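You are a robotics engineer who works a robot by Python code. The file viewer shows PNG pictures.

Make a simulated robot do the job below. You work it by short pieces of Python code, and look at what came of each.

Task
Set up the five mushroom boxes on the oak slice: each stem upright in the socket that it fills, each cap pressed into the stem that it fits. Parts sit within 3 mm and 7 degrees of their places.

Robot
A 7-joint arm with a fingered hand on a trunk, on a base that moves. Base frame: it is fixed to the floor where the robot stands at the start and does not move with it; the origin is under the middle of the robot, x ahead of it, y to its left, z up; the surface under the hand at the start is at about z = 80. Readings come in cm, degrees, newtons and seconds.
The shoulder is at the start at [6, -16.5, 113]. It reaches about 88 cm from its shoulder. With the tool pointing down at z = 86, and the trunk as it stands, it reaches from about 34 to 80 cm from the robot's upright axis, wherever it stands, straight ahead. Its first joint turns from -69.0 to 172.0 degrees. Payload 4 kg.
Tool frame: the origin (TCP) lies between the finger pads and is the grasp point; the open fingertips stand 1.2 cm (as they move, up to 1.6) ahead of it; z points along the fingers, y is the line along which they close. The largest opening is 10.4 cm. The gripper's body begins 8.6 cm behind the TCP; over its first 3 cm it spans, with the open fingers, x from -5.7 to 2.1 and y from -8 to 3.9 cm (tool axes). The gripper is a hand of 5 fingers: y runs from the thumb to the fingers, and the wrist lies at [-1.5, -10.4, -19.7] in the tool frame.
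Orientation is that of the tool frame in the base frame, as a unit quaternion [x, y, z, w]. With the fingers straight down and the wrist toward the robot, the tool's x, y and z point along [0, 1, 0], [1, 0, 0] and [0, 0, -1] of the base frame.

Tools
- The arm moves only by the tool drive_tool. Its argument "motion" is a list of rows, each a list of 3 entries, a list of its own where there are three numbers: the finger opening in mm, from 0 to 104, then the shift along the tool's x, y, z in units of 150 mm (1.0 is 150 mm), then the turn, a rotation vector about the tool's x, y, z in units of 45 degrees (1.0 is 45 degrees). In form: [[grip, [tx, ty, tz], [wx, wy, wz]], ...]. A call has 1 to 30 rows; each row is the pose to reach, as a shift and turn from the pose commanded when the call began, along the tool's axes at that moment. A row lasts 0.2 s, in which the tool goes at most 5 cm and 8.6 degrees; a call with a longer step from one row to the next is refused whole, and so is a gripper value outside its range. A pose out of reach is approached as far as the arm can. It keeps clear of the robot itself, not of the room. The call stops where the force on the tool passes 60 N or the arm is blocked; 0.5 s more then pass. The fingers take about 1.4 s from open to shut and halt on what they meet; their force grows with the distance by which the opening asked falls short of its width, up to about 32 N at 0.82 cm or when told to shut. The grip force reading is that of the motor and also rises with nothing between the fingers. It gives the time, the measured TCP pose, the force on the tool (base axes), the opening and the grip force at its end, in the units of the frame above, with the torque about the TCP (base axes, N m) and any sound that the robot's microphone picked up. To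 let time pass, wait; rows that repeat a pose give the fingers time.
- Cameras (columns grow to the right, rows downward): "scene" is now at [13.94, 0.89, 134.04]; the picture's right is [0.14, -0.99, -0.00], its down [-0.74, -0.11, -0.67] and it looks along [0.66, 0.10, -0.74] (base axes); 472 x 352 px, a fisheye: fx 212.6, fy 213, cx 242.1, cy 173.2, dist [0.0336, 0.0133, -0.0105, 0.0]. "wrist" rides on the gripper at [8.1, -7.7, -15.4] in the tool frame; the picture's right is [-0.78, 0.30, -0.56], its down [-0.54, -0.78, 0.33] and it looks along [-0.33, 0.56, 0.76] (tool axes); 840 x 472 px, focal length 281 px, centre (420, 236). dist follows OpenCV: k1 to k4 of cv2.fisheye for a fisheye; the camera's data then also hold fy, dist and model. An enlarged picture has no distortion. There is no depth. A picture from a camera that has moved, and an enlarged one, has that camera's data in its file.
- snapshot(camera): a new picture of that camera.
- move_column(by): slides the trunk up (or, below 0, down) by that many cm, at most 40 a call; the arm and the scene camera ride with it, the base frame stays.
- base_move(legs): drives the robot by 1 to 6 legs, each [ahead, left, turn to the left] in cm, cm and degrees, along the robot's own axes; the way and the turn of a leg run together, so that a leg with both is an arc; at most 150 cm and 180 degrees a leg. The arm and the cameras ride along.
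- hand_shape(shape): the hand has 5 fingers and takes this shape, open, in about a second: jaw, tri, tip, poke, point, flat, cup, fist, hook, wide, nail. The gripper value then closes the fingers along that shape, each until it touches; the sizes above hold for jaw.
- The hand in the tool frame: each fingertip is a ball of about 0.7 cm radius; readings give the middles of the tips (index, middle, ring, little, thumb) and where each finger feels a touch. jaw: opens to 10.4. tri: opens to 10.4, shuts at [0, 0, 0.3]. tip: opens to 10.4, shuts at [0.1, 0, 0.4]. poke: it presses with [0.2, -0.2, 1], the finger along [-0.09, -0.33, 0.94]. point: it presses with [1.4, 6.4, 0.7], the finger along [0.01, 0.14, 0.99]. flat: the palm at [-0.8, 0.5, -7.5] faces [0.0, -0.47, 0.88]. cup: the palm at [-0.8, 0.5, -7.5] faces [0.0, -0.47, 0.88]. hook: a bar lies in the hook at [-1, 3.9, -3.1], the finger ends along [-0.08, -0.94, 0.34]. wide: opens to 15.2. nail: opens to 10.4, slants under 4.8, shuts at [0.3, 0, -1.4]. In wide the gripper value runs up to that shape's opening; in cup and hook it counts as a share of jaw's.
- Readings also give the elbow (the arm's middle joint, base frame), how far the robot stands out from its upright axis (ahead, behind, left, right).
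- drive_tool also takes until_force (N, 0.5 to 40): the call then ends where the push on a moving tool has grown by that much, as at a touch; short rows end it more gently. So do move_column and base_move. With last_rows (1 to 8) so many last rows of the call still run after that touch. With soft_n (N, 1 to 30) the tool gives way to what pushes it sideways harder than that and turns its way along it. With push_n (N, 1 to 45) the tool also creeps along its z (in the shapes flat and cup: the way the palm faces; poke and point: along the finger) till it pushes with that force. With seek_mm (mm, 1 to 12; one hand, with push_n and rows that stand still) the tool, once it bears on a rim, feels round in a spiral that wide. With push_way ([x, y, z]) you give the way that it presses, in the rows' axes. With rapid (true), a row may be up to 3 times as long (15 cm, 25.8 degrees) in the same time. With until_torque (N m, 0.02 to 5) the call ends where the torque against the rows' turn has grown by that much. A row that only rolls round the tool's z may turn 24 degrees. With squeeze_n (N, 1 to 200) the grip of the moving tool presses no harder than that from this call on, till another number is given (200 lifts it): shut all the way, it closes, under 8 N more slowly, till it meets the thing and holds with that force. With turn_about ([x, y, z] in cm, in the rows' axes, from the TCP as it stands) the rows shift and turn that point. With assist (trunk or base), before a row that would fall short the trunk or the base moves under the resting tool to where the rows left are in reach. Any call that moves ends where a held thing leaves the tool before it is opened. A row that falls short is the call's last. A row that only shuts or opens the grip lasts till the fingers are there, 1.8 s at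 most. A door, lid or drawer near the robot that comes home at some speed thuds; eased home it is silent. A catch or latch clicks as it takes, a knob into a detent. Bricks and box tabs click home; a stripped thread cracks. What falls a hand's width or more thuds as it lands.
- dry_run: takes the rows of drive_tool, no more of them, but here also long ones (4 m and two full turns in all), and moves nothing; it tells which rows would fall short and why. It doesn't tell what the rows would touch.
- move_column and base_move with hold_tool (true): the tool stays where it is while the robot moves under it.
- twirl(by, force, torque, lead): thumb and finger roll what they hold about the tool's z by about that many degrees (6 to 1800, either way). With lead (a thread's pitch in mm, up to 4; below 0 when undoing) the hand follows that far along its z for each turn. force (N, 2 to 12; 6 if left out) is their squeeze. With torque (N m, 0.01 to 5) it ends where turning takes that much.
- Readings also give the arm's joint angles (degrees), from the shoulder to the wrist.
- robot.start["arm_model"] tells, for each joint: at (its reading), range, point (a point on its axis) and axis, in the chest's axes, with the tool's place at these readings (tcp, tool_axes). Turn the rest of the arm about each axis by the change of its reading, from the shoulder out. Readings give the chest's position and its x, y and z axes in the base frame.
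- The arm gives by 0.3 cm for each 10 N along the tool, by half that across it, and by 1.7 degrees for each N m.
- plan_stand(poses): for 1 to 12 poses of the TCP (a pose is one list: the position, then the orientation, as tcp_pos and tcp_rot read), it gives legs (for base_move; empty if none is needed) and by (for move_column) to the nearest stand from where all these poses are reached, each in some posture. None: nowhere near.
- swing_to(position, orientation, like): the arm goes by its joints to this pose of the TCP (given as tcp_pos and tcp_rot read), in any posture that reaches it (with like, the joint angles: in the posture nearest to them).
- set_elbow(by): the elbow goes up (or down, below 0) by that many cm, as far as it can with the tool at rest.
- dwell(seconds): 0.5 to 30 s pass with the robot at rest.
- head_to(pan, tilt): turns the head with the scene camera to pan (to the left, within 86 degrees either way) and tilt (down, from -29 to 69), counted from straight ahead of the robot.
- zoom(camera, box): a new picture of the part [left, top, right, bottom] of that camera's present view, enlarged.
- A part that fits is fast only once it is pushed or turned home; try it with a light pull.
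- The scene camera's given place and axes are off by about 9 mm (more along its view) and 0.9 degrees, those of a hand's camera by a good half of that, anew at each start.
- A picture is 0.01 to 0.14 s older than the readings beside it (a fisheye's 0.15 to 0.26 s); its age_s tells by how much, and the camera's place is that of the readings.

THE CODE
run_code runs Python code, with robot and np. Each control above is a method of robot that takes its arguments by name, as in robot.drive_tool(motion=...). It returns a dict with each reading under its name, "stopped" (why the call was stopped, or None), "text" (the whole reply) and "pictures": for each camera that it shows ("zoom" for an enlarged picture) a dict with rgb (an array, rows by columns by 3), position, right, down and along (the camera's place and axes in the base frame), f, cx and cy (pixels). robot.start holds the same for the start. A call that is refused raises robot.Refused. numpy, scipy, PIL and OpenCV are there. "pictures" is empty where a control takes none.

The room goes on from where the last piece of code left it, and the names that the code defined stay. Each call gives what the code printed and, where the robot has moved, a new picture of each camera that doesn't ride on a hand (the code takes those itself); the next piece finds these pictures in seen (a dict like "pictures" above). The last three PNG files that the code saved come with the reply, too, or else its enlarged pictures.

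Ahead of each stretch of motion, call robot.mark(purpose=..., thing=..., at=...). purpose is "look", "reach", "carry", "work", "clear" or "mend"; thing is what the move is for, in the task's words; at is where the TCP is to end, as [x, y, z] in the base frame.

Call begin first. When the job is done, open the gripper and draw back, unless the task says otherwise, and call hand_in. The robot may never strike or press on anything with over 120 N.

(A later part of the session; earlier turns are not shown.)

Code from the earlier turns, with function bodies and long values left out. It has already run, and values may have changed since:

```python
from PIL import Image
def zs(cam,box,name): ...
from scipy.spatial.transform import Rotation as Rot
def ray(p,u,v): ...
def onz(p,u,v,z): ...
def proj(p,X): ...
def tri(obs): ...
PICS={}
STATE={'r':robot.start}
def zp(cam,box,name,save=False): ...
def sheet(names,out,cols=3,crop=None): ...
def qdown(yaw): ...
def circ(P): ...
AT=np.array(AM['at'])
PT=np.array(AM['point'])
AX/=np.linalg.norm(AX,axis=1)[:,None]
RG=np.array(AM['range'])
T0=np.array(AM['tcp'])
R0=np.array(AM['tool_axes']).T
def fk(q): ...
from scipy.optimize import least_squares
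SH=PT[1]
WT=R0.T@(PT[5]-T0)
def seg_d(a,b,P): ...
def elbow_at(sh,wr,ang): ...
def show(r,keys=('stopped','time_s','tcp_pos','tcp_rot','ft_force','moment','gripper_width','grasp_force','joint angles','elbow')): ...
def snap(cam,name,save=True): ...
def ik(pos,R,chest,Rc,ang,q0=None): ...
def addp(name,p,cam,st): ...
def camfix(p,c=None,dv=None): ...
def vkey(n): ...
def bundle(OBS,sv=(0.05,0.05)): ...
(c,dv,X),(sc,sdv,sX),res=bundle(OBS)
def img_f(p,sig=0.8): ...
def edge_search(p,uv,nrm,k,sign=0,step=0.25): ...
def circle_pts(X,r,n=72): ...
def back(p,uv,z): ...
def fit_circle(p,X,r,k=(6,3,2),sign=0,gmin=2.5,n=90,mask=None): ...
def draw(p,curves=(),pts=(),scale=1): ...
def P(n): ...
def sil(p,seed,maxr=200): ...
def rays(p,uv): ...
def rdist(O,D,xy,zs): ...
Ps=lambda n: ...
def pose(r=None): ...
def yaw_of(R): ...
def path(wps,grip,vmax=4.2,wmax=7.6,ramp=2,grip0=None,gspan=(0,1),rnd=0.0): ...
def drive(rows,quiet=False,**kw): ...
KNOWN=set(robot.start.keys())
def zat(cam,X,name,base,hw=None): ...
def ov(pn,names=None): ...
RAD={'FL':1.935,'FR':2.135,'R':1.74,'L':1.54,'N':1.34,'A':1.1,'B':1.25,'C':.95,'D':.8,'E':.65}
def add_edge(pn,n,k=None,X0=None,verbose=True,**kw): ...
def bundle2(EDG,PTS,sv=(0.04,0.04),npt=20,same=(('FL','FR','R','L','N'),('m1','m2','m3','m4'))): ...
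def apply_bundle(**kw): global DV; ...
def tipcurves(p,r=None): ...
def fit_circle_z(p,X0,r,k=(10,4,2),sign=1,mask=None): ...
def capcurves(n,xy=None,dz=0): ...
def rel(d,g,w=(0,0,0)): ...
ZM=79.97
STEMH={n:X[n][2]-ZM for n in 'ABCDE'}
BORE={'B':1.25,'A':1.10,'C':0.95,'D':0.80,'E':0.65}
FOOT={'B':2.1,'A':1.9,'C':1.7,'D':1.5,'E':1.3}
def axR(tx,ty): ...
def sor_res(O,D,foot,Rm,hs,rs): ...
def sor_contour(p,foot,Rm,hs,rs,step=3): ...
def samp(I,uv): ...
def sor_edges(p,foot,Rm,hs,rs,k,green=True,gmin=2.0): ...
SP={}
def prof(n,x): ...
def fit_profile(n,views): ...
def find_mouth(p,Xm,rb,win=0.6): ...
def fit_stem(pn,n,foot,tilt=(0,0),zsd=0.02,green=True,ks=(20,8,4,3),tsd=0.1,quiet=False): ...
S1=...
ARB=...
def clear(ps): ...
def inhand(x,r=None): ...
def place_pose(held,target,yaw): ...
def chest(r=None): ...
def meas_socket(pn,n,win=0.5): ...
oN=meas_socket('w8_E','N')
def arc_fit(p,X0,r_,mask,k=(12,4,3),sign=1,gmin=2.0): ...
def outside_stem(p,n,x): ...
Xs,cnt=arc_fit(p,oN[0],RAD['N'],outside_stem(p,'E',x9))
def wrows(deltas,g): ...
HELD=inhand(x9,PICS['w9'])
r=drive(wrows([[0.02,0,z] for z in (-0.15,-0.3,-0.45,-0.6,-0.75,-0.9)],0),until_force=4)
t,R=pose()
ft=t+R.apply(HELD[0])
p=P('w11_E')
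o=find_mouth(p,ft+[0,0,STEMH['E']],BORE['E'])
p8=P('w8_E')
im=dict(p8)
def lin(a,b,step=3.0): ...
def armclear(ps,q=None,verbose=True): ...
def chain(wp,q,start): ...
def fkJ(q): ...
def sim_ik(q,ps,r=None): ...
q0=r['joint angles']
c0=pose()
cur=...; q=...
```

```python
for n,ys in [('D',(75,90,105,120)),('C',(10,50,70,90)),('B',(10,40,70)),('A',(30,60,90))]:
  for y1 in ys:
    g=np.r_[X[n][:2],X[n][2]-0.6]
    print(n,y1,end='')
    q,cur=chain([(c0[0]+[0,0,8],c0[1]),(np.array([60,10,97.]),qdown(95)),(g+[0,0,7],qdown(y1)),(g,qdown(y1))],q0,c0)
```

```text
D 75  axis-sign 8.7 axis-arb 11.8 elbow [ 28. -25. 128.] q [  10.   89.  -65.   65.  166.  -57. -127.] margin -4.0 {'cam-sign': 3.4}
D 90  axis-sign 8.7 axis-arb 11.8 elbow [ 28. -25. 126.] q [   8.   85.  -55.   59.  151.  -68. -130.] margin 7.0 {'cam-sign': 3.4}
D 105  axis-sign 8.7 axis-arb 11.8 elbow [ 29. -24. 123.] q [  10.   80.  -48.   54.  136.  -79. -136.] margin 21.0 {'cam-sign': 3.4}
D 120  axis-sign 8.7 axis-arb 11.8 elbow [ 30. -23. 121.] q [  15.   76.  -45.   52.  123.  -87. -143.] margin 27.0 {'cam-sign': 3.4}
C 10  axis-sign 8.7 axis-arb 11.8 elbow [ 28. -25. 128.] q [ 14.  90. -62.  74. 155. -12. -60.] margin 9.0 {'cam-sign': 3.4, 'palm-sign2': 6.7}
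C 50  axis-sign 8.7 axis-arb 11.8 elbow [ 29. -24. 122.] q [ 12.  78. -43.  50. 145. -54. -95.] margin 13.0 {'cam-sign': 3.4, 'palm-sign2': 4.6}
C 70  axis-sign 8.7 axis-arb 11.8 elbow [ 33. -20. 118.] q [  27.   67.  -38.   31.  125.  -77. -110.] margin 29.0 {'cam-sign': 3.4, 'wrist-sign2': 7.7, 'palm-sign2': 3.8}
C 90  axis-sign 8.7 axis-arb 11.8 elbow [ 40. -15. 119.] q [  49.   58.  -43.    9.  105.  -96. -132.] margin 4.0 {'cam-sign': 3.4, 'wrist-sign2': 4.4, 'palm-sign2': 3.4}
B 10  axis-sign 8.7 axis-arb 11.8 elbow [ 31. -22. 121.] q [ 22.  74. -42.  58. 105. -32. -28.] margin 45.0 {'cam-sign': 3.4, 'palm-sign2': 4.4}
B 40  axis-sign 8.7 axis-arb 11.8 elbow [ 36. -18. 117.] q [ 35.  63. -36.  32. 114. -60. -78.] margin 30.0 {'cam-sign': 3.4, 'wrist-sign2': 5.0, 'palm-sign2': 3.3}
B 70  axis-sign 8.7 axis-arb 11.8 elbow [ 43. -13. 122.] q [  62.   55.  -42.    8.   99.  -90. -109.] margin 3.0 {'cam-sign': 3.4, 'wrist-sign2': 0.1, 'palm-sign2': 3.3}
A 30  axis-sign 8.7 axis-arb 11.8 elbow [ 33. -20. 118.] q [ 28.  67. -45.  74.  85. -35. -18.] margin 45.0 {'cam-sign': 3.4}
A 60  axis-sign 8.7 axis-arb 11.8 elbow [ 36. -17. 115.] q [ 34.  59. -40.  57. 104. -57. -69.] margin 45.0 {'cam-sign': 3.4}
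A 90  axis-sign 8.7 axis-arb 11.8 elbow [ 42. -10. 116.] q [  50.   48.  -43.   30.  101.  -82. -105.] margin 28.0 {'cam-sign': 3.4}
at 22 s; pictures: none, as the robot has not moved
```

```python
STATE['exp']=np.array([58.12,35.53,86.66])
def path(wps,grip,vmax=4.2,wmax=7.6,ramp=2,grip0=None,gspan=(0,1),rnd=0.0):
    R0_=pose()[1];p0=STATE['exp']
    Pp=[p0]+[np.array(w_[0],float) for w_ in wps];Rr=[R0_]
    for w_ in wps: Rr.append(w_[1] if w_[1] is not None else Rr[-1])
    V=[np.degrees((R0_.inv()*R).as_rotvec()) for R in Rr]
    Y=np.c_[np.array(Pp),np.array(V)]
    seg=[max(np.linalg.norm(Y[i+1,:3]-Y[i,:3])/vmax,np.linalg.norm(Y[i+1,3:]-Y[i,3:])/wmax,1e-4) for i in range(len(Y)-1)]
    S=np.r_[0,np.cumsum(seg)];ss=np.linspace(0,S[-1],600)
    Yd=np.stack([np.interp(ss,S,Y[:,j]) for j in range(6)],1)
    if rnd>0 and len(wps)>1:
        k=max(1,int(rnd/vmax/(ss[1]-ss[0])));k=min(k,280)
        pad=np.vstack([2*Yd[0]-Yd[k:0:-1],Yd,2*Yd[-1]-Yd[-2:-k-2:-1]])
        Yd=np.stack([np.convolve(pad[:,j],np.ones(2*k+1)/(2*k+1),'valid') for j in range(6)],1)
        d=np.diff(Yd,axis=0);ss=np.r_[0,np.cumsum(np.maximum(np.linalg.norm(d[:,:3],axis=1)/vmax,np.linalg.norm(d[:,3:],axis=1)/wmax)+1e-9)]
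    L=ss[-1];n=1
    while True:
        v=np.minimum(1,np.minimum(np.arange(1,n+1),np.arange(n,0,-1))/(ramp+1.0))
        if v.sum()>=L:break
        n+=1
    sr=np.cumsum(v)/v.sum()*L
    Yr=np.stack([np.interp(sr,ss,Yd[:,j]) for j in range(6)],1)
    rows=[];poses=[]
    for i,y in enumerate(Yr):
        g=grip if grip0 is None else grip0+(grip-grip0)*np.clip(((i+1)/n-gspan[0])/(gspan[1]-gspan[0]),0,1)
        rows.append([float(g),[float(a) for a in R0_.inv().apply(y[:3]-p0)/15],[float(a) for a in y[3:]/45]])
        poses.append((y[:3],R0_*Rot.from_rotvec(np.radians(y[3:]))))
    return rows,poses
def drive(rows,quiet=False,**kw):
    R0_=pose()[1];dl=R0_.apply(np.array(rows[-1][1])*15);pred=STATE['exp']+dl
    r=robot.drive_tool(motion=rows,**kw);STATE['r']=r;m=np.array(r['tcp_pos'])
    if r['stopped'] or 'push_n' in kw: pred[2]=m[2]
    err=m-pred
    STATE['exp']=m.copy() if np.linalg.norm(err)>0.7 else pred+(0.6 if np.linalg.norm(dl)>15 else 0.35)*err
    if not quiet:
        show(r);print('   yaw %.1f'%yaw_of(pose()[1]),'err',err,{k:v for k,v in r.items() if k not in KNOWN and not k.startswith('joints allow') and not k.startswith('stopped')})
    return r
CNT=[11]
def look(Xc,tag,hw=70):
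    CNT[0]+=1;b='w%d'%CNT[0];snap('wrist',b,False);zat('wrist',Xc,b+'_'+tag,b,hw=hw);return b+'_'+tag
def check(rows,ps):
    armclear(ps);tx=robot.dry_run(motion=rows)['text'].split('\n')[0];print('  ',len(rows),'rows;',tx);return tx.startswith('every row')
GOFF=np.array([-0.25,0.5,0])
def stem_grasp(n,yaw): 
    R=qdown(yaw);return np.r_[X[n][:2],X[n][2]-0.5]-R.apply(GOFF),R
t,R=pose();g,Rg=stem_grasp('D',100)
rows,ps=path([(t+[0,-0.3,7],R),([60,10,97],qdown(97)),(g+[1,4,8],Rg),(g+[0,0,5],Rg)],42,rnd=3)
if check(rows,ps):
    robot.mark(purpose='clear',thing='smallest stem',at=[float(v) for v in t+[0,0,7]])
    drive([rel([0,0,0],36)],quiet=True)
    robot.mark(purpose='reach',thing='dark stem',at=[float(v) for v in g])
    r=drive(rows)
    pn=look(X['D']-[0,0,2],'D');o=find_mouth(P(pn),X['D'],BORE['D']);print(o[0],2*o[1],len(o[2]),X['D'])
    snap('scene','s12',False);zp('scene',[228,160,306,238],'s12_sl')
    sheet([ov(pn,['D']),PICS[vkey(pn)]['rgb'],'s12_sl'],'a.png',2)
```

```text
axis-sign 8.4 axis-arb 11.3 elbow [ 28. -25. 129.] q [   9.   90.  -51.   62.  146.  -75. -133.] margin 18.0 {'cam-sign': 3.4}
   19 rows; every row is in reach
stopped=None | time_s=27.6 | tcp_pos=[48.97, -24.92, 90.26] | tcp_rot=[-0.085, 0.996, 0.0, 0.003] | ft_force=[-0.4, -0.3, 0.5] | moment=[0.02, 0.02, -0.03] | gripper_width=4.18 | grasp_force=0.1 | joint angles=[6.8, 91.3, -50.2, 64.6, 147.5, -73.5, -132.6] | elbow=[27.18, -25.25, 129.11]
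   yaw 99.8 err [ 0.09 -0.15 -0.06] {}
[ 48.99 -24.28  85.87] 1.6023631778403509 82 [ 49.06 -24.23  85.87]
at 28 s; pictures: scene, a.png
```

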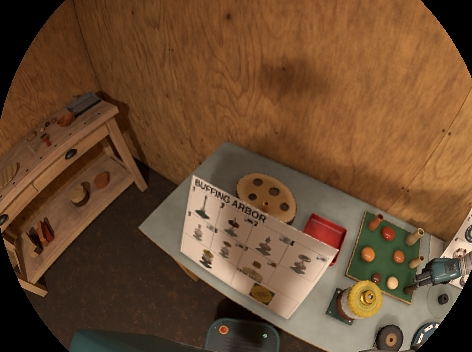

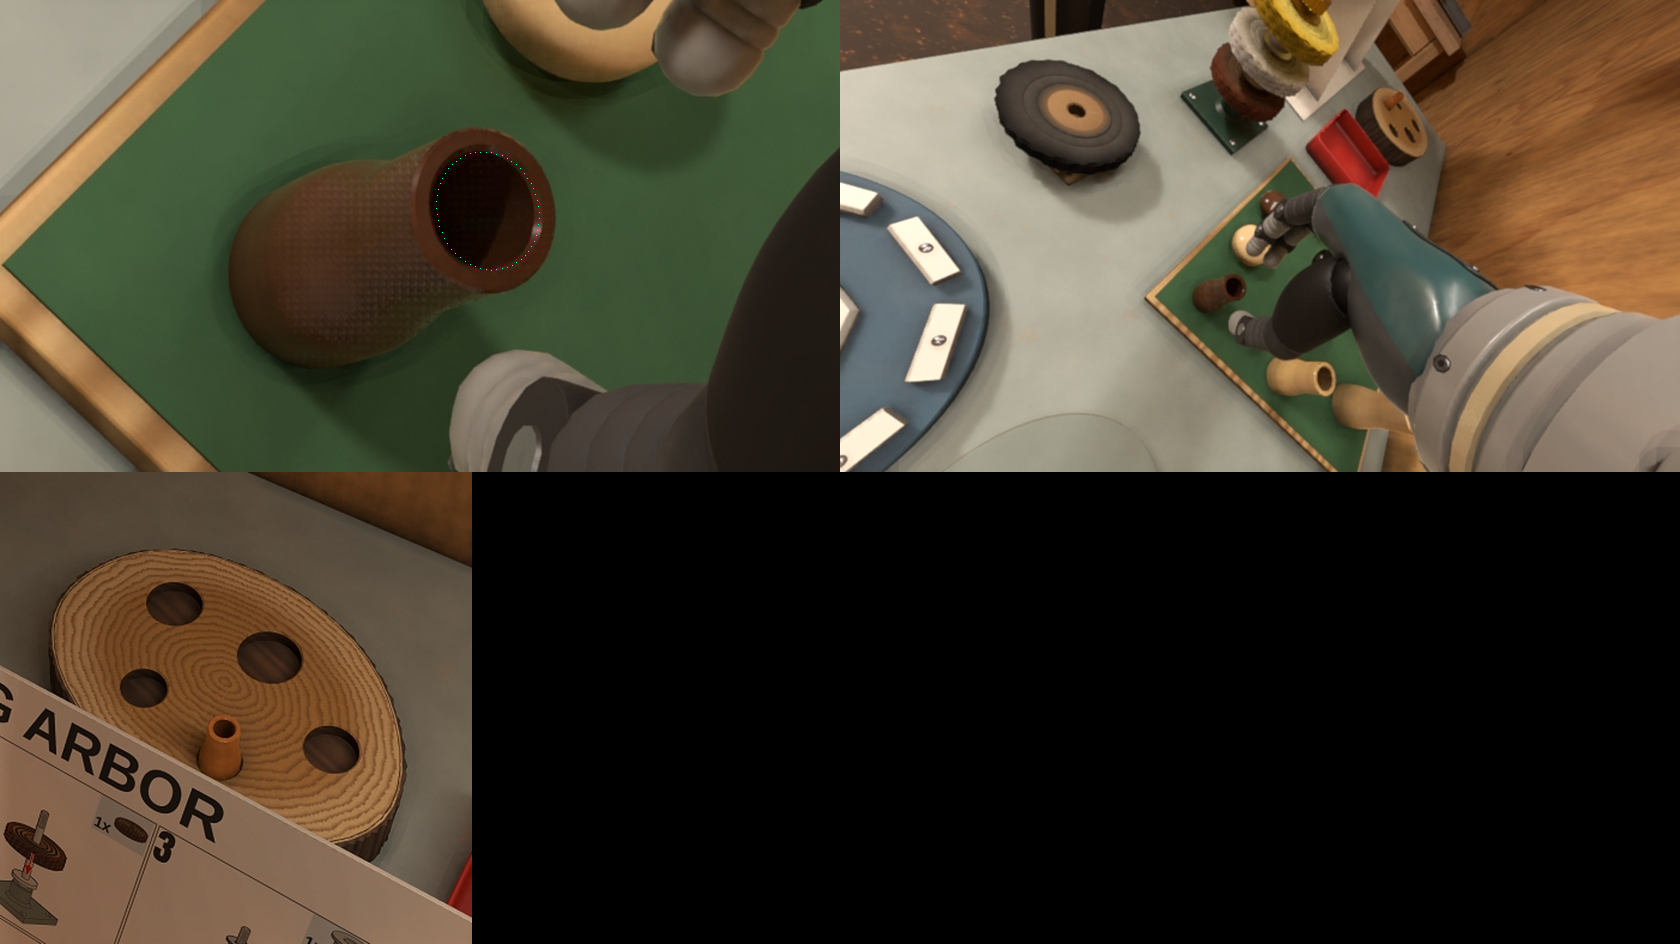

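```python
def grab_stem(n,o,yaw,op,sq=18):
    X[n][:2]=o[0][:2];g,Rg=stem_grasp(n,yaw)
    rows,ps=path([(g,Rg)],op,vmax=2.0,ramp=1)
    rows+= [[0.0,rows[-1][1],rows[-1][2]]]*2
    r=drive(rows,squeeze_n=sq);print(r['fingertips'])
    pn=look(X[n]-[0,0,STEMH[n]*0.45],n,hw=60 if n in 'DE' else 75)
    x,im=fit_stem(pn,n,[*X[n][:2],ZM]);Image.fromarray(im).save('a.png');print('inhand',inhand(x))
    return x
xD=grab_stem('D',o,100,42)
```

```text
stopped=None | time_s=30.4 | tcp_pos=[48.84, -24.89, 85.31] | tcp_rot=[-0.091, 0.996, -0.001, -0.001] | ft_force=[0.5, -0.3, -0.2] | moment=[-0.01, -0.03, 0.01] | gripper_width=1.9 | grasp_force=9.4 | joint angles=[8.1, 82.9, -49.2, 56.8, 141.8, -74.7, -134.0] | elbow=[28.33, -24.67, 124.49]
   yaw 100.4 err [ 0.01 -0.08 -0.06] {'mean force': [0.0, 0.16, 0.18], 'touch': [[0.6, 0.78, 0.4], [-0.63, 0.88, 0.26], None, None, [-0.01, -1.14, 0.15]]}
[[0.75, 1.24, 0.34], [-0.91, 1.41, 0.28], [-2.47, -0.69, -5.59], [-3.57, -0.8, -6.3], [0.0, -1.87, 0.22]]
D foot [ 49.2  -24.93  79.97] tilt deg [-3.1   4.51] sil 101 / 107 mouth 14 med px 0.76
inhand (array([-0.36, -0.1 ,  5.34]), array([ 0.04,  0.09, -1.  ]))
at 30 s; pictures: scene, a.png
```

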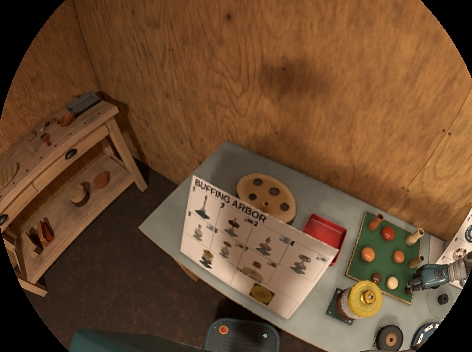

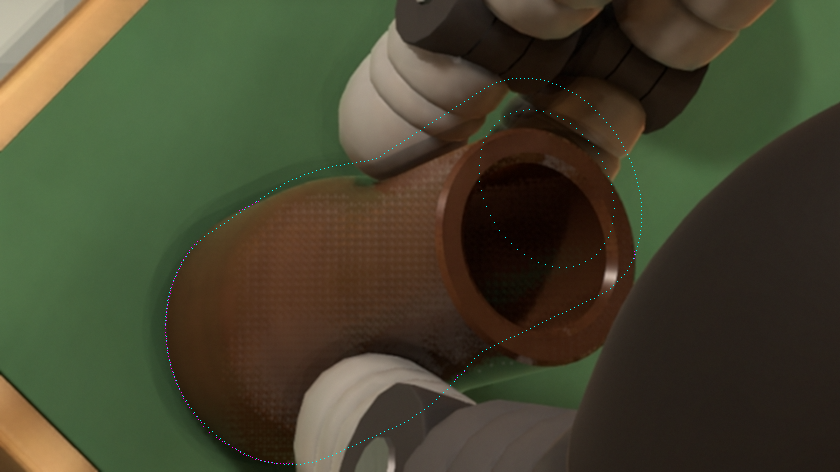

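```python
pn='w13_D';t,R=pose()
xD,im=fit_stem(pn,'D',[49.1,-24.95,ZM]);Image.fromarray(im).save('a.png');print('inhand',inhand(xD))
_=fit_stem(pn,'D',xD[:3],xD[3:],zsd=2)
```

```text
D foot [ 49.12 -24.88  80.17] tilt deg [-1.79 -3.03] sil 190 / 191 mouth 53 med px 0.57
inhand (array([-0.29, -0.03,  5.14]), array([ 0.04, -0.05, -1.  ]))
D foot [ 49.12 -24.89  80.2 ] tilt deg [-1.89 -3.1 ] sil 190 / 190 mouth 53 med px 0.57
at 30 s; pictures: a.png
```

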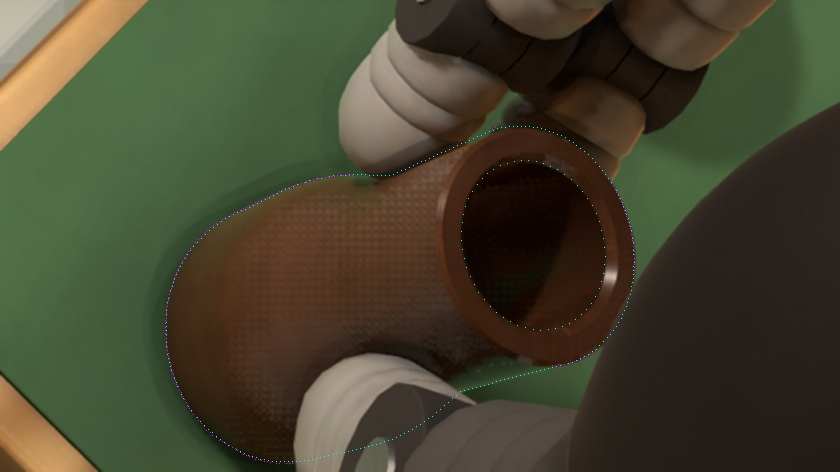

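```python
GOFF=np.array([-0.2,0.12,0])
def carry_stem(n,sn,x,yaw,zc,via=(60,10)):
    global HELD
    HELD=inhand(x);tp,Rp=place_pose(HELD,X[sn]+[0,0,3.0],yaw);t,R=pose()
    zt=zc+HELD[0][2]
    rows,ps=path([(np.r_[t[:2],max(t[2]+7,zt-2)],R),([*via,zt+1],Rp),([tp[0],tp[1],zt+0.5],Rp),(tp,Rp)],0,rnd=2.5)
    print('min foot z near slice',min((p_+R_.apply(HELD[0]))[2] for p_,R_ in ps if np.linalg.norm(p_[:2]-tp[:2])>2.5 and p_[1]>20))
    return rows,ps,tp
def measure_hover(n,sn):
    global HELD
    t,R=pose();ft=t+R.apply(HELD[0]);ax=R.apply(HELD[1])
    pn=look(ft+[0,0,STEMH[n]*0.3],n,hw=75 if n in 'DE' else 90)
    x,im=fit_stem(pn,n,ft,ax[:2],zsd=0.3,green=False,ks=(14,6,4,3));print('pred',ft,np.degrees(ax[:2]))
    p=P(pn);o=find_mouth(p,X[sn],RAD[sn],0.5)
    Xs,cnt=arc_fit(p,o[0],RAD[sn],outside_stem(p,n,x),k=(3,3));print('socket',Xs,cnt,o[0],2*o[1],'stored',X[sn])
    HELD=inhand(x);print('inhand',HELD)
    q=dict(p);q['rgb']=im;Image.fromarray(draw(q,[circle_pts(Xs,RAD[sn],90)])).save('a.png')
    return x,Xs
rows,ps,tp=carry_stem('D','L',xD,97,90.5)
if check(rows,ps):
    robot.mark(purpose='carry',thing='dark stem',at=[float(v) for v in tp-[0,0,4.0]])
    r=drive(rows);xD2,Xs=measure_hover('D','L')
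```

```text
min foot z near slice 91.06869682530429
  axis-sign 7.4 axis-arb 15.6 elbow [ 45.   9. 112.] q [ 56.  14. -56.  61.  75. -69. -47.] margin 16.0 {'cam-sign': 7.2}
   22 rows; every row is in reach
stopped=None | time_s=35.3 | tcp_pos=[61.48, 43.18, 91.53] | tcp_rot=[-0.06, 0.998, -0.023, -0.018] | ft_force=[0.7, 0.4, 0.1] | moment=[0.0, -0.01, 0.03] | gripper_width=1.44 | grasp_force=17.7 | joint angles=[55.5, 14.6, -57.3, 62.3, 76.1, -68.1, -45.9] | elbow=[45.04, 8.67, 112.07]
   yaw 96.9 err [ 0.09  0.28 -0.14] {'touch': [[0.6, 0.89, 0.44], [-0.53, 1.01, 0.45], None, None, [-0.04, -1.17, 0.34]]}
D foot [61.55 42.92 86.19] tilt deg [2.84 1.87] sil 167 / 178 mouth 43 med px 0.71
pred [61.6  42.93 86.39] [-0.18 -0.27]
socket [61.38 42.5  83.53] 37 [61.38 42.5  83.53] 3.0430102050720063 stored [61.49 42.63 83.53]
inhand (array([-0.25, -0.03,  5.34]), array([-0.01, -0.02, -1.  ]))
at 35 s; pictures: scene, a.png
```

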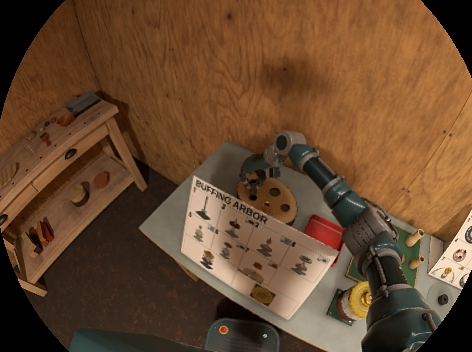

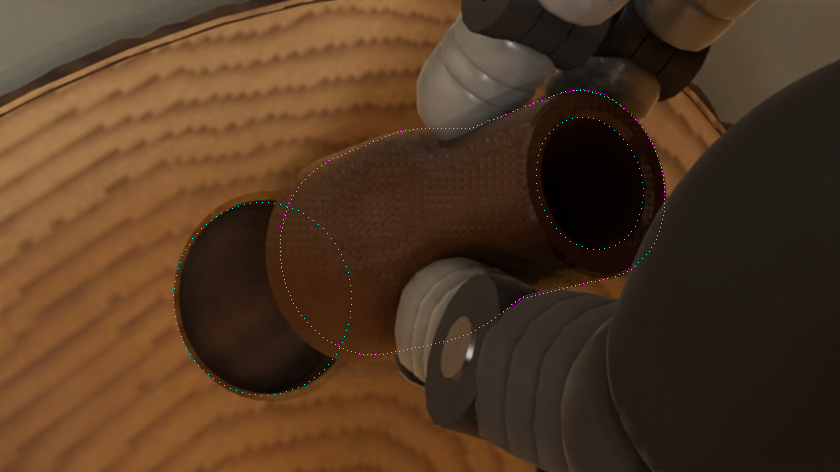

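```python
robot.mark(purpose='carry',thing='dark stem',at=[float(v) for v in tp-[0,0,4.0]])
r=robot.set_elbow(by=4.5);show(r)
t,R=pose();print(seg_d(np.array(r['elbow']),t+R.apply(WT),S1));armclear(lin((t,R),(t-[0,0,4.2],R)))
def sor_edges(p,foot,Rm,hs,rs,k,green=True,gmin=1.2):
    c_,nr=sor_contour(p,foot,Rm,hs,rs)
    if c_ is None: return np.zeros((0,2))
    e,g,ok=edge_search(p,c_,nr,k);I=img_f(p)
    ci=samp(I,e-4*nr);co=samp(I,e+4*nr)
    gi=(ci[:,0]-ci[:,2])/(ci[:,0]+ci[:,2]);go=(co[:,0]-co[:,1])/(co[:,0]+co[:,1])
    ok&=(g>gmin)&(gi>0.11)&(ci[:,0]>ci[:,1])
    if green: ok&=go<-0.03
    return e[ok]
HELD=inhand(xD,PICS['w13'])
ft=t+R.apply(HELD[0]);ax=R.apply(HELD[1])
pn=look(ft+[0,0,1.8],'D',hw=70)
def bright(p,g=0.55):
    q=dict(p);q['rgb']=np.clip(255*(p['rgb']/255.)**g,0,255).astype(np.uint8);return q
x,im=fit_stem(pn,'D',ft,ax[:2],zsd=0.3,green=False,ks=(22,14,8,4,3));print('pred',ft,np.degrees(ax[:2]))
sheet([im,bright(P(pn))['rgb']],'a.png',1)
```

```text
stopped=None | time_s=36.4 | tcp_pos=[61.5, 43.18, 91.57] | tcp_rot=[-0.06, 0.998, -0.023, -0.018] | ft_force=[0.6, -0.1, -0.4] | moment=[-0.03, 0.02, 0.01] | gripper_width=1.43 | grasp_force=18.1 | joint angles=[65.3, 18.5, -77.6, 62.4, 92.7, -57.5, -44.7] | elbow=[47.66, 7.09, 116.98]
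13.064451281948907
  axis-sign 10.3 axis-arb 20.9 elbow [ 47.   9. 115.] q [ 62.  16. -78.  56.  93. -55. -50.] margin 39.0 {'cam-sign': 7.0}
D foot [61.62 43.08 86.02] tilt deg [3.2  1.44] sil 180 / 194 mouth 25 med px 0.83
pred [61.62 42.93 86.43] [-0.18 -0.27]
at 36 s; pictures: scene, a.png
```

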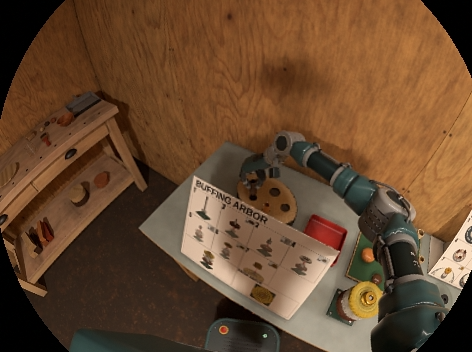

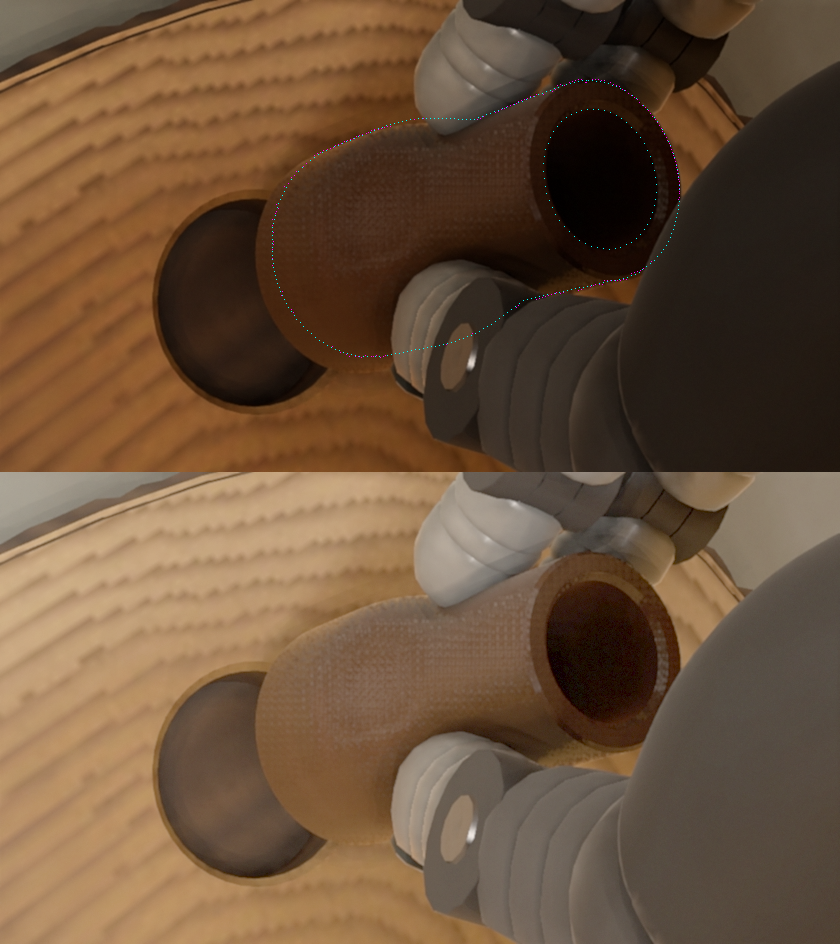

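```python
def manual_stem(pn,n,pts,x0,mouth=None):
    p=P(pn);hs,rs=SP[n];O,D=rays(p,np.array(pts,float));H=STEMH[n]
    if mouth is not None: Om,Dm=rays(p,np.array(mouth,float))
    def f(x):
        Rm=axR(*x[3:]);res=[sor_res(O,D,x[:3],Rm,hs,rs)/0.015,[(x[2]-x0[2])/0.3]]
        if mouth is not None: res.append((rdist((Om-x[:3])@Rm,Dm@Rm,(0,0),np.array([H]))[:,0]-BORE[n])/0.015)
        return np.concatenate(res)
    rr=least_squares(f,x0,x_scale=[1,1,1,.2,.2]);print(rr.x[:3],np.degrees(rr.x[3:]),rr.fun.round(1));return rr.x
xm=manual_stem(pn,'D',[(256,248),(262,210),(275,186),(300,163),(262,290),(285,330),(325,366),(590,80),(680,185),(620,278),(650,104)],np.r_[ft,ax[:2]],[(547,172),(595,109),(657,190),(606,250)])
def refine_stem(pn,n,x,ks=(3,3),zsd=0.3):
    p=P(pn);hs,rs=SP[n];x=np.array(x,float);x0=x.copy();H=STEMH[n]
    for k in ks:
        Rm=axR(*x[3:]);e=sor_edges(p,x[:3],Rm,hs,rs,k,False,gmin=1.8)
        uv=proj(p,circle_pts([0,0,H],BORE[n],90)@Rm.T+x[:3]);tn=np.roll(uv,-1,0)-np.roll(uv,1,0);nr=np.c_[tn[:,1],-tn[:,0]];nr/=np.linalg.norm(nr,axis=1)[:,None]
        if ((uv-uv.mean(0))*nr).sum()<0: nr=-nr
        em,g,ok=edge_search(p,uv,nr,k+1,1);em=em[ok&(g>1.2)]
        O,D=rays(p,e);Om,Dm=rays(p,em);sc_=np.linalg.norm(x[:3]+[0,0,H/2]-p['position'])/p['f']
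        def f(x):
            Rm=axR(*x[3:]);a=sor_res(O,D,x[:3],Rm,hs,rs)/sc_
            b=(rdist((Om-x[:3])@Rm,Dm@Rm,(0,0),np.array([H]))[:,0]-BORE[n])/sc_
            return np.r_[a,b,(x[2]-x0[2])/zsd*np.ones(9)]
        rr=least_squares(f,x,loss='cauchy',x_scale=[1,1,1,.2,.2]);x=rr.x
    a=rr.fun[:len(e)];print('refined',x[:3],np.degrees(x[3:]),(np.abs(a)<2).sum(),len(em))
    c_,_=sor_contour(p,x[:3],axR(*x[3:]),hs,rs,4)
    return x,draw(bright(p,0.7),[circle_pts([0,0,H],BORE[n],60)@axR(*x[3:]).T+x[:3],back(p,c_,0.)],[e[np.abs(a)<2]])
xD2,im=refine_stem(pn,'D',xm);p=P(pn)
o=find_mouth(p,X['L'],RAD['L'],0.5);Xs,cnt=arc_fit(p,o[0],RAD['L'],outside_stem(p,'D',xD2),k=(3,3));print(Xs,cnt,inhand(xD2))
q=dict(p);q['rgb']=im;Image.fromarray(draw(q,[circle_pts(Xs,RAD['L'],90)])).save('a.png')
```

```text
[61.38 42.7  86.34] [4.37 3.86] [-0.2  1.   0.6 -0.3 -0.4 -2.   2.5 -1.7 -1.2 -1.7  3.8 -0.3 -0.1 -1.5
 -1.2  1.2]
refined [61.38 42.68 86.34] [4.38 3.87] 225 88
[61.42 42.54 83.53] 72 (array([-0.02, -0.25,  5.25]), array([-0.05,  0.01, -1.  ]))
at 36 s; pictures: a.png
```

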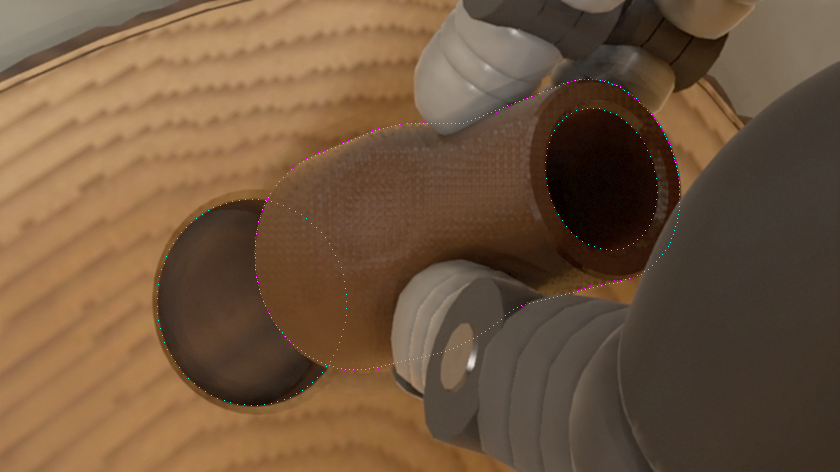

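```python
def insert_stem(n,x,Xs,yaw):
    global HELD
    HELD=inhand(x);tp,Rp=place_pose(HELD,Xs+[0,0,0.9],yaw)
    rows,ps=path([(tp,Rp)],0,vmax=0.9,wmax=2.5,ramp=1)
    R0_=pose()[1];last=rows[-1]
    for z in (0.4,0.8,1.2,1.55,1.85,2.1,2.35,2.6):
        rows.append([0.0,[float(v) for v in np.array(last[1])+R0_.inv().apply([0,0,-z])/15],last[2]])
    r=drive(rows,until_force=4.5);t,R=pose();ft=t+R.apply(HELD[0]);print('foot by pose',ft)
    pn=look(ft+[0,0,STEMH[n]*0.55],n,hw=70 if n in 'DE' else 85);p=P(pn)
    o=find_mouth(p,np.r_[Xs[:2],82.5+STEMH[n]],BORE[n]);print('mouth',o[0],2*o[1],len(o[2]),'socket',Xs)
    Image.fromarray(draw(bright(p,0.7),[circle_pts(Xs,FOOT[n]+0.04),circle_pts(np.r_[Xs[:2],82.5+STEMH[n]],BORE[n])])).save('a.png')
    return r
robot.mark(purpose='carry',thing='dark stem',at=[61.4,42.7,87.7])
r=insert_stem('D',xD2,Xs,97)
```

```text
stopped=stopped in row 11: the force on the tool changed by as much as was asked; the commanded pose now lies on the row's line, as far along as the tool got | time_s=39.2 | tcp_pos=[61.26, 42.67, 88.26] | tcp_rot=[-0.059, 0.998, 0.007, 0.02] | ft_force=[-0.4, 0.0, 2.0] | moment=[0.0, -0.03, -0.02] | gripper_width=1.45 | grasp_force=18.1 | joint angles=[60.5, 20.8, -77.0, 65.4, 89.3, -49.9, -47.4] | elbow=[46.23, 5.97, 114.5]
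   yaw 96.8 err [ 0.12 -0.02  0.  ] {'touch': [[0.64, 0.82, 0.44], [-0.58, 1.0, 0.56], None, None, [0.02, -1.18, 0.35]]}
foot by pose [61.51 42.51 83.01]
mouth [61.57 43.15 88.4 ] 1.6695066573469863 47 socket [61.42 42.54 83.53]
at 39 s; pictures: scene, a.png
```

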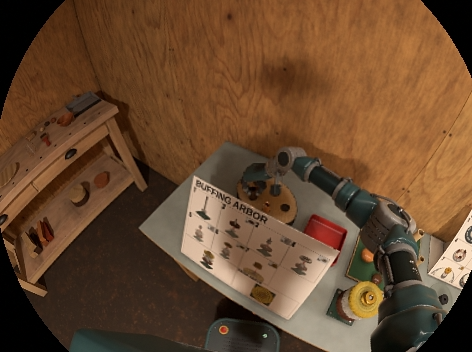

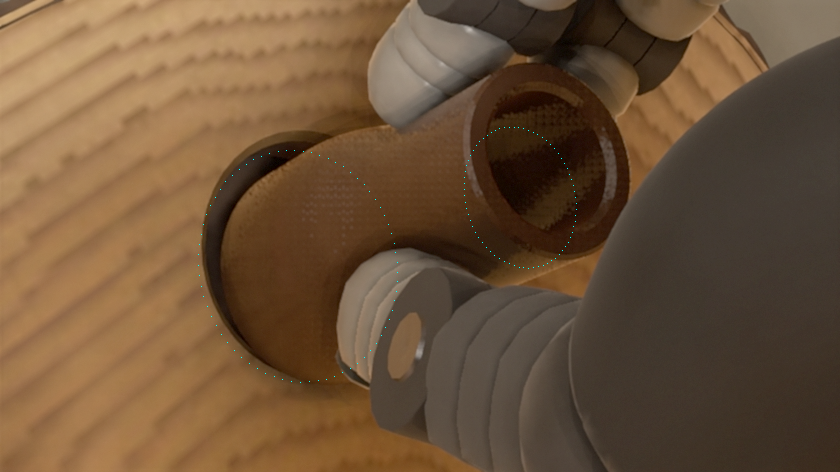

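```python
pn='w%d_D'%CNT[0];p=P(pn);t,R=pose();ft=t+R.apply(HELD[0]);ax=R.apply(HELD[1])
xm=manual_stem(pn,'D',[(222,252),(232,210),(255,183),(300,153),(350,130),(530,62),(629,172),(600,246),(590,93),(440,110)],np.r_[ft,ax[:2]],[(488,150),(530,90),(604,170),(556,229)])
xD3,im=refine_stem(pn,'D',xm)
Xs2,cnt=arc_fit(p,Xs+[0,0.17,0],RAD['L'],outside_stem(p,'D',xD3),k=(5,3));print(Xs2,cnt)
Xs3,cnt=arc_fit(p,Xs+[0,0.17,0.12],RAD['L']+0.13,outside_stem(p,'D',xD3),k=(5,3));print(Xs3,cnt)
q=dict(p);q['rgb']=im;Image.fromarray(draw(q,[circle_pts(Xs2,RAD['L'],90)])).save('a.png')
```

```text
[61.81 42.76 82.84] [-4.42  1.84] [-0.4  0.9 -0.6  1.   0.4  1.3  1.1 -0.4 -1.5 -4.  -0.6  0.6  1.6 -0.2
 -0.3]
refined [61.74 42.63 83.05] [-4.91  1.67] 242 78
[61.38 42.71 83.53] 27
[61.4  42.72 83.65] 52
at 39 s; pictures: a.png
```

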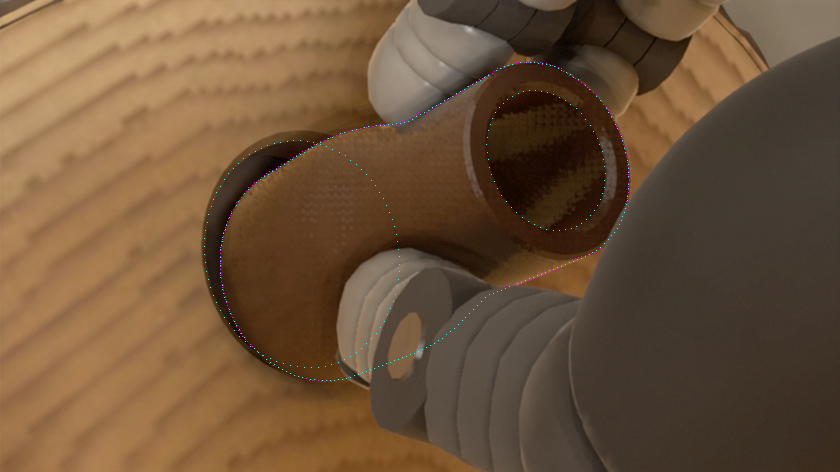

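```python
xu=xD3.copy();xu[3:]*=0.6;xu[:2]=[61.67,42.55];xu[2]=83.1
HELD=inhand(xu);Xs=np.array([61.39,42.71,83.53])
tp,Rp=place_pose(HELD,[Xs[0],Xs[1],83.2],97);print(tp,STATE['exp'])
STATE['exp']=pose()[0]
rows,ps=path([(tp,Rp)],0,vmax=0.3,wmax=1.8,ramp=0)
R0_=pose()[1];last=rows[-1]
for z in (0.25,0.5,0.75,1.0,1.2,1.4):
    rows.append([0.0,[float(v) for v in np.array(last[1])+R0_.inv().apply([0,0,-z])/15],last[2]])
robot.mark(purpose='carry',thing='dark stem',at=[float(v) for v in tp-[0,0,0.8]])
r=drive(rows,until_force=6);t,R=pose();ft=t+R.apply(HELD[0]);print('foot by pose',ft)
pn=look(ft+[0,0,3.2],'D',hw=70);p=P(pn)
o=find_mouth(p,np.r_[Xs[:2],82.5+STEMH['D']],BORE['D']);print('mouth',o[0],2*o[1],len(o[2]),'socket',Xs)
Image.fromarray(draw(bright(p,0.7),[circle_pts(Xs,FOOT['D']+0.04),circle_pts(np.r_[Xs[:2],82.5+STEMH['D']],BORE['D'])])).save('a.png')
```

```text
[61.25 42.74 88.38] [61.18 42.68 88.26]
stopped=stopped in row 8: the force on the tool changed by as much as was asked; the commanded pose now lies on the row's line, as far along as the tool got | time_s=41.5 | tcp_pos=[61.22, 42.83, 87.26] | tcp_rot=[-0.064, 0.998, 0.019, -0.005] | ft_force=[-0.7, -0.2, 2.1] | moment=[0.02, -0.02, 0.03] | gripper_width=1.48 | grasp_force=17.8 | joint angles=[59.0, 19.3, -74.7, 60.8, 93.3, -51.8, -52.7] | elbow=[46.1, 6.72, 113.52]
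   yaw 97.3 err [-0.03  0.09  0.  ] {'touch': [[0.58, 0.83, 0.36], [-0.57, 1.03, 0.51], None, None, [-0.12, -1.25, 0.37]]}
foot by pose [61.37 42.82 82.08]
mouth [61.31 42.51 88.4 ] 1.5757410872360869 65 socket [61.39 42.71 83.53]
at 42 s; pictures: scene, a.png
```

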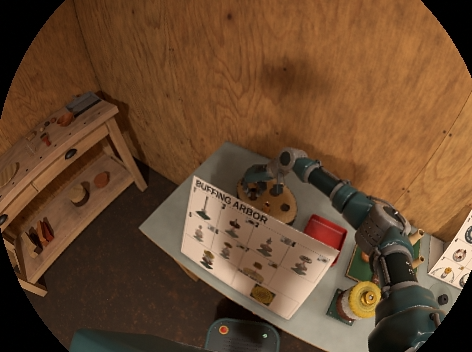

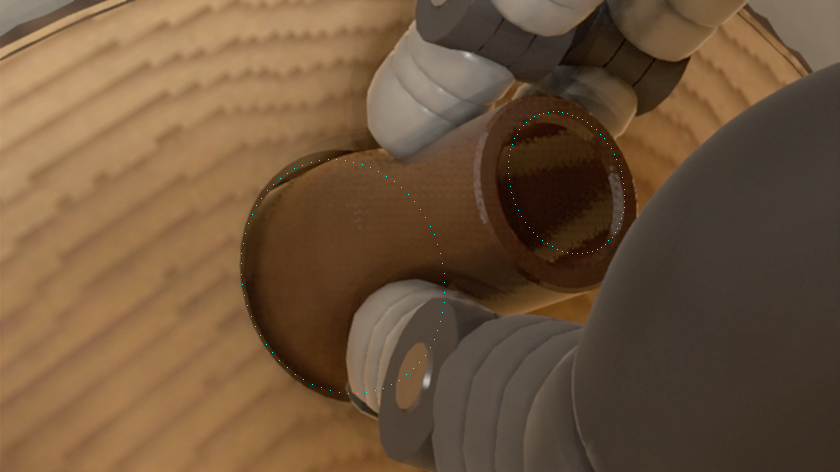

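```python
for sn in ['FL','FR','R','L','N']: X[sn][2]=83.27
X['R'][:2]=[62.57,30.33];X['FL'][:2]+=[0.08,0.15];X['FR'][:2]+=[0.08,0.15]
q0=r['joint angles'];c0=pose()
for n,sn,y1s,y2s in [('C','R',(55,65,75),(70,90))]:
  for y1 in y1s:
    g=np.r_[X[n][:2],X[n][2]-0.6];s_=np.r_[X[sn][:2],82.2+STEMH[n]-0.6]
    print(n,sn,y1)
    q,cur=chain([(c0[0]+[0,0,7],c0[1]),(np.array([60,10,97.]),qdown((y1+95)/2)),(g+[0,0,7],qdown(y1)),(g,qdown(y1))],q0,c0)
    for y2 in y2s: chain([(g+[0,0,10],qdown(y1)),(np.array([60,10,98.]),qdown(y2)),(s_+[0,0,8],qdown(y2)),(s_,qdown(y2))],q,cur)
```

```text
C R 55
  axis-sign 10.8 axis-arb 19.6 elbow [ 31. -23. 123.] q [  35.   78.  -74.   46.  157.  -57. -104.] margin 7.0 {'cam-sign': 6.7, 'palm-sign2': 4.3}
  axis-sign 12.7 axis-arb 17.4 elbow [ 43.  -6. 115.] q [ 54.  41. -73.  86.  72. -43. -14.] margin 9.0 {'cam-sign': 5.6, 'palm-sign2': 5.3}
  axis-sign 14.2 axis-arb 18.2 elbow [ 45.  -5. 115.] q [ 56.  38. -74.  76.  93. -50. -47.] margin 9.0 {'palm-sign2': 5.3}
C R 65
  axis-sign 10.8 axis-arb 19.6 elbow [ 33. -21. 121.] q [  36.   73.  -70.   36.  149.  -68. -110.] margin 15.0 {'cam-sign': 6.7, 'palm-sign2': 3.9}
  axis-sign 12.7 axis-arb 17.4 elbow [ 43.  -6. 115.] q [ 54.  41. -73.  86.  72. -43. -14.] margin 15.0 {'cam-sign': 5.6, 'palm-sign2': 4.8}
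  axis-sign 14.1 axis-arb 18.1 elbow [ 44.  -5. 115.] q [ 56.  38. -73.  76.  92. -51. -47.] margin 15.0 {'palm-sign2': 4.8}
C R 75
  axis-sign 10.8 axis-arb 19.6 elbow [ 35. -19. 119.] q [  40.   67.  -66.   24.  140.  -79. -119.] margin 22.0 {'cam-sign': 6.7, 'wrist-sign2': 6.8, 'palm-sign2': 3.6}
  axis-sign 12.7 axis-arb 17.4 elbow [ 43.  -6. 115.] q [ 54.  41. -73.  86.  72. -43. -14.] margin 23.0 {'cam-sign': 5.6, 'wrist-sign2': 8.0, 'palm-sign2': 4.5}
  axis-sign 14.1 axis-arb 18.1 elbow [ 44.  -5. 115.] q [ 56.  38. -73.  76.  92. -51. -47.] margin 23.0 {'wrist-sign2': 8.0, 'palm-sign2': 4.5}
at 42 s; pictures: none, as the robot has not moved
```

```python
def to_stem(prev,n,name,yaw,op_rel,op,up=7,zv=97):
    t,R=pose();g,Rg=stem_grasp(n,yaw);ym=(yaw+yaw_of(R))/2
    rows,ps=path([(t+[0,-0.2,up],R),([max(60,g[0]-3),10,zv],qdown(ym)),(g+[0,3,8],Rg),(g+[0,0,5],Rg)],op,grip0=op_rel,gspan=(0.3,0.7),rnd=3)
    if not check(rows,ps): return None
    robot.mark(purpose='clear',thing=prev,at=[float(v) for v in t+[0,0,up]])
    drive([rel([0,0,0],op_rel)],quiet=True)
    robot.mark(purpose='reach',thing=name,at=[float(v) for v in g])
    drive(rows)
    pn=look(X[n]-[0,0,2.5],n,hw=80);o=find_mouth(P(pn),X[n],BORE[n]);print(o[0],2*o[1],len(o[2]),X[n])
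    b='s%d'%CNT[0];snap('scene',b,False);zp('scene',[228,155,306,233],b+'_sl')
    sheet([ov(pn,[n]),PICS[vkey(pn)]['rgb'],b+'_sl'],'a.png',2)
    return o
o=to_stem('dark stem','C','middle stem',65,40,46)
```

```text
axis-sign 10.3 axis-arb 19.2 elbow [ 31. -23. 125.] q [  38.   81.  -70.   47.  148.  -67. -105.] margin 16.0 {'cam-sign': 6.7, 'palm-sign2': 6.0}
   21 rows; every row is in reach
stopped=None | time_s=48.2 | tcp_pos=[59.71, -25.81, 91.42] | tcp_rot=[0.217, 0.976, -0.002, 0.003] | ft_force=[-0.2, -0.2, 0.4] | moment=[0.01, 0.01, 0.0] | gripper_width=4.56 | grasp_force=0.1 | joint angles=[35.5, 83.1, -67.3, 51.3, 147.6, -64.3, -103.8] | elbow=[30.12, -23.9, 126.15]
   yaw 64.9 err [-0.14 -0.02  0.13] {}
[ 60.02 -25.83  86.62] 1.9009973658642023 86 [ 60.15 -25.76  86.62]
at 48 s; pictures: scene, a.png
```

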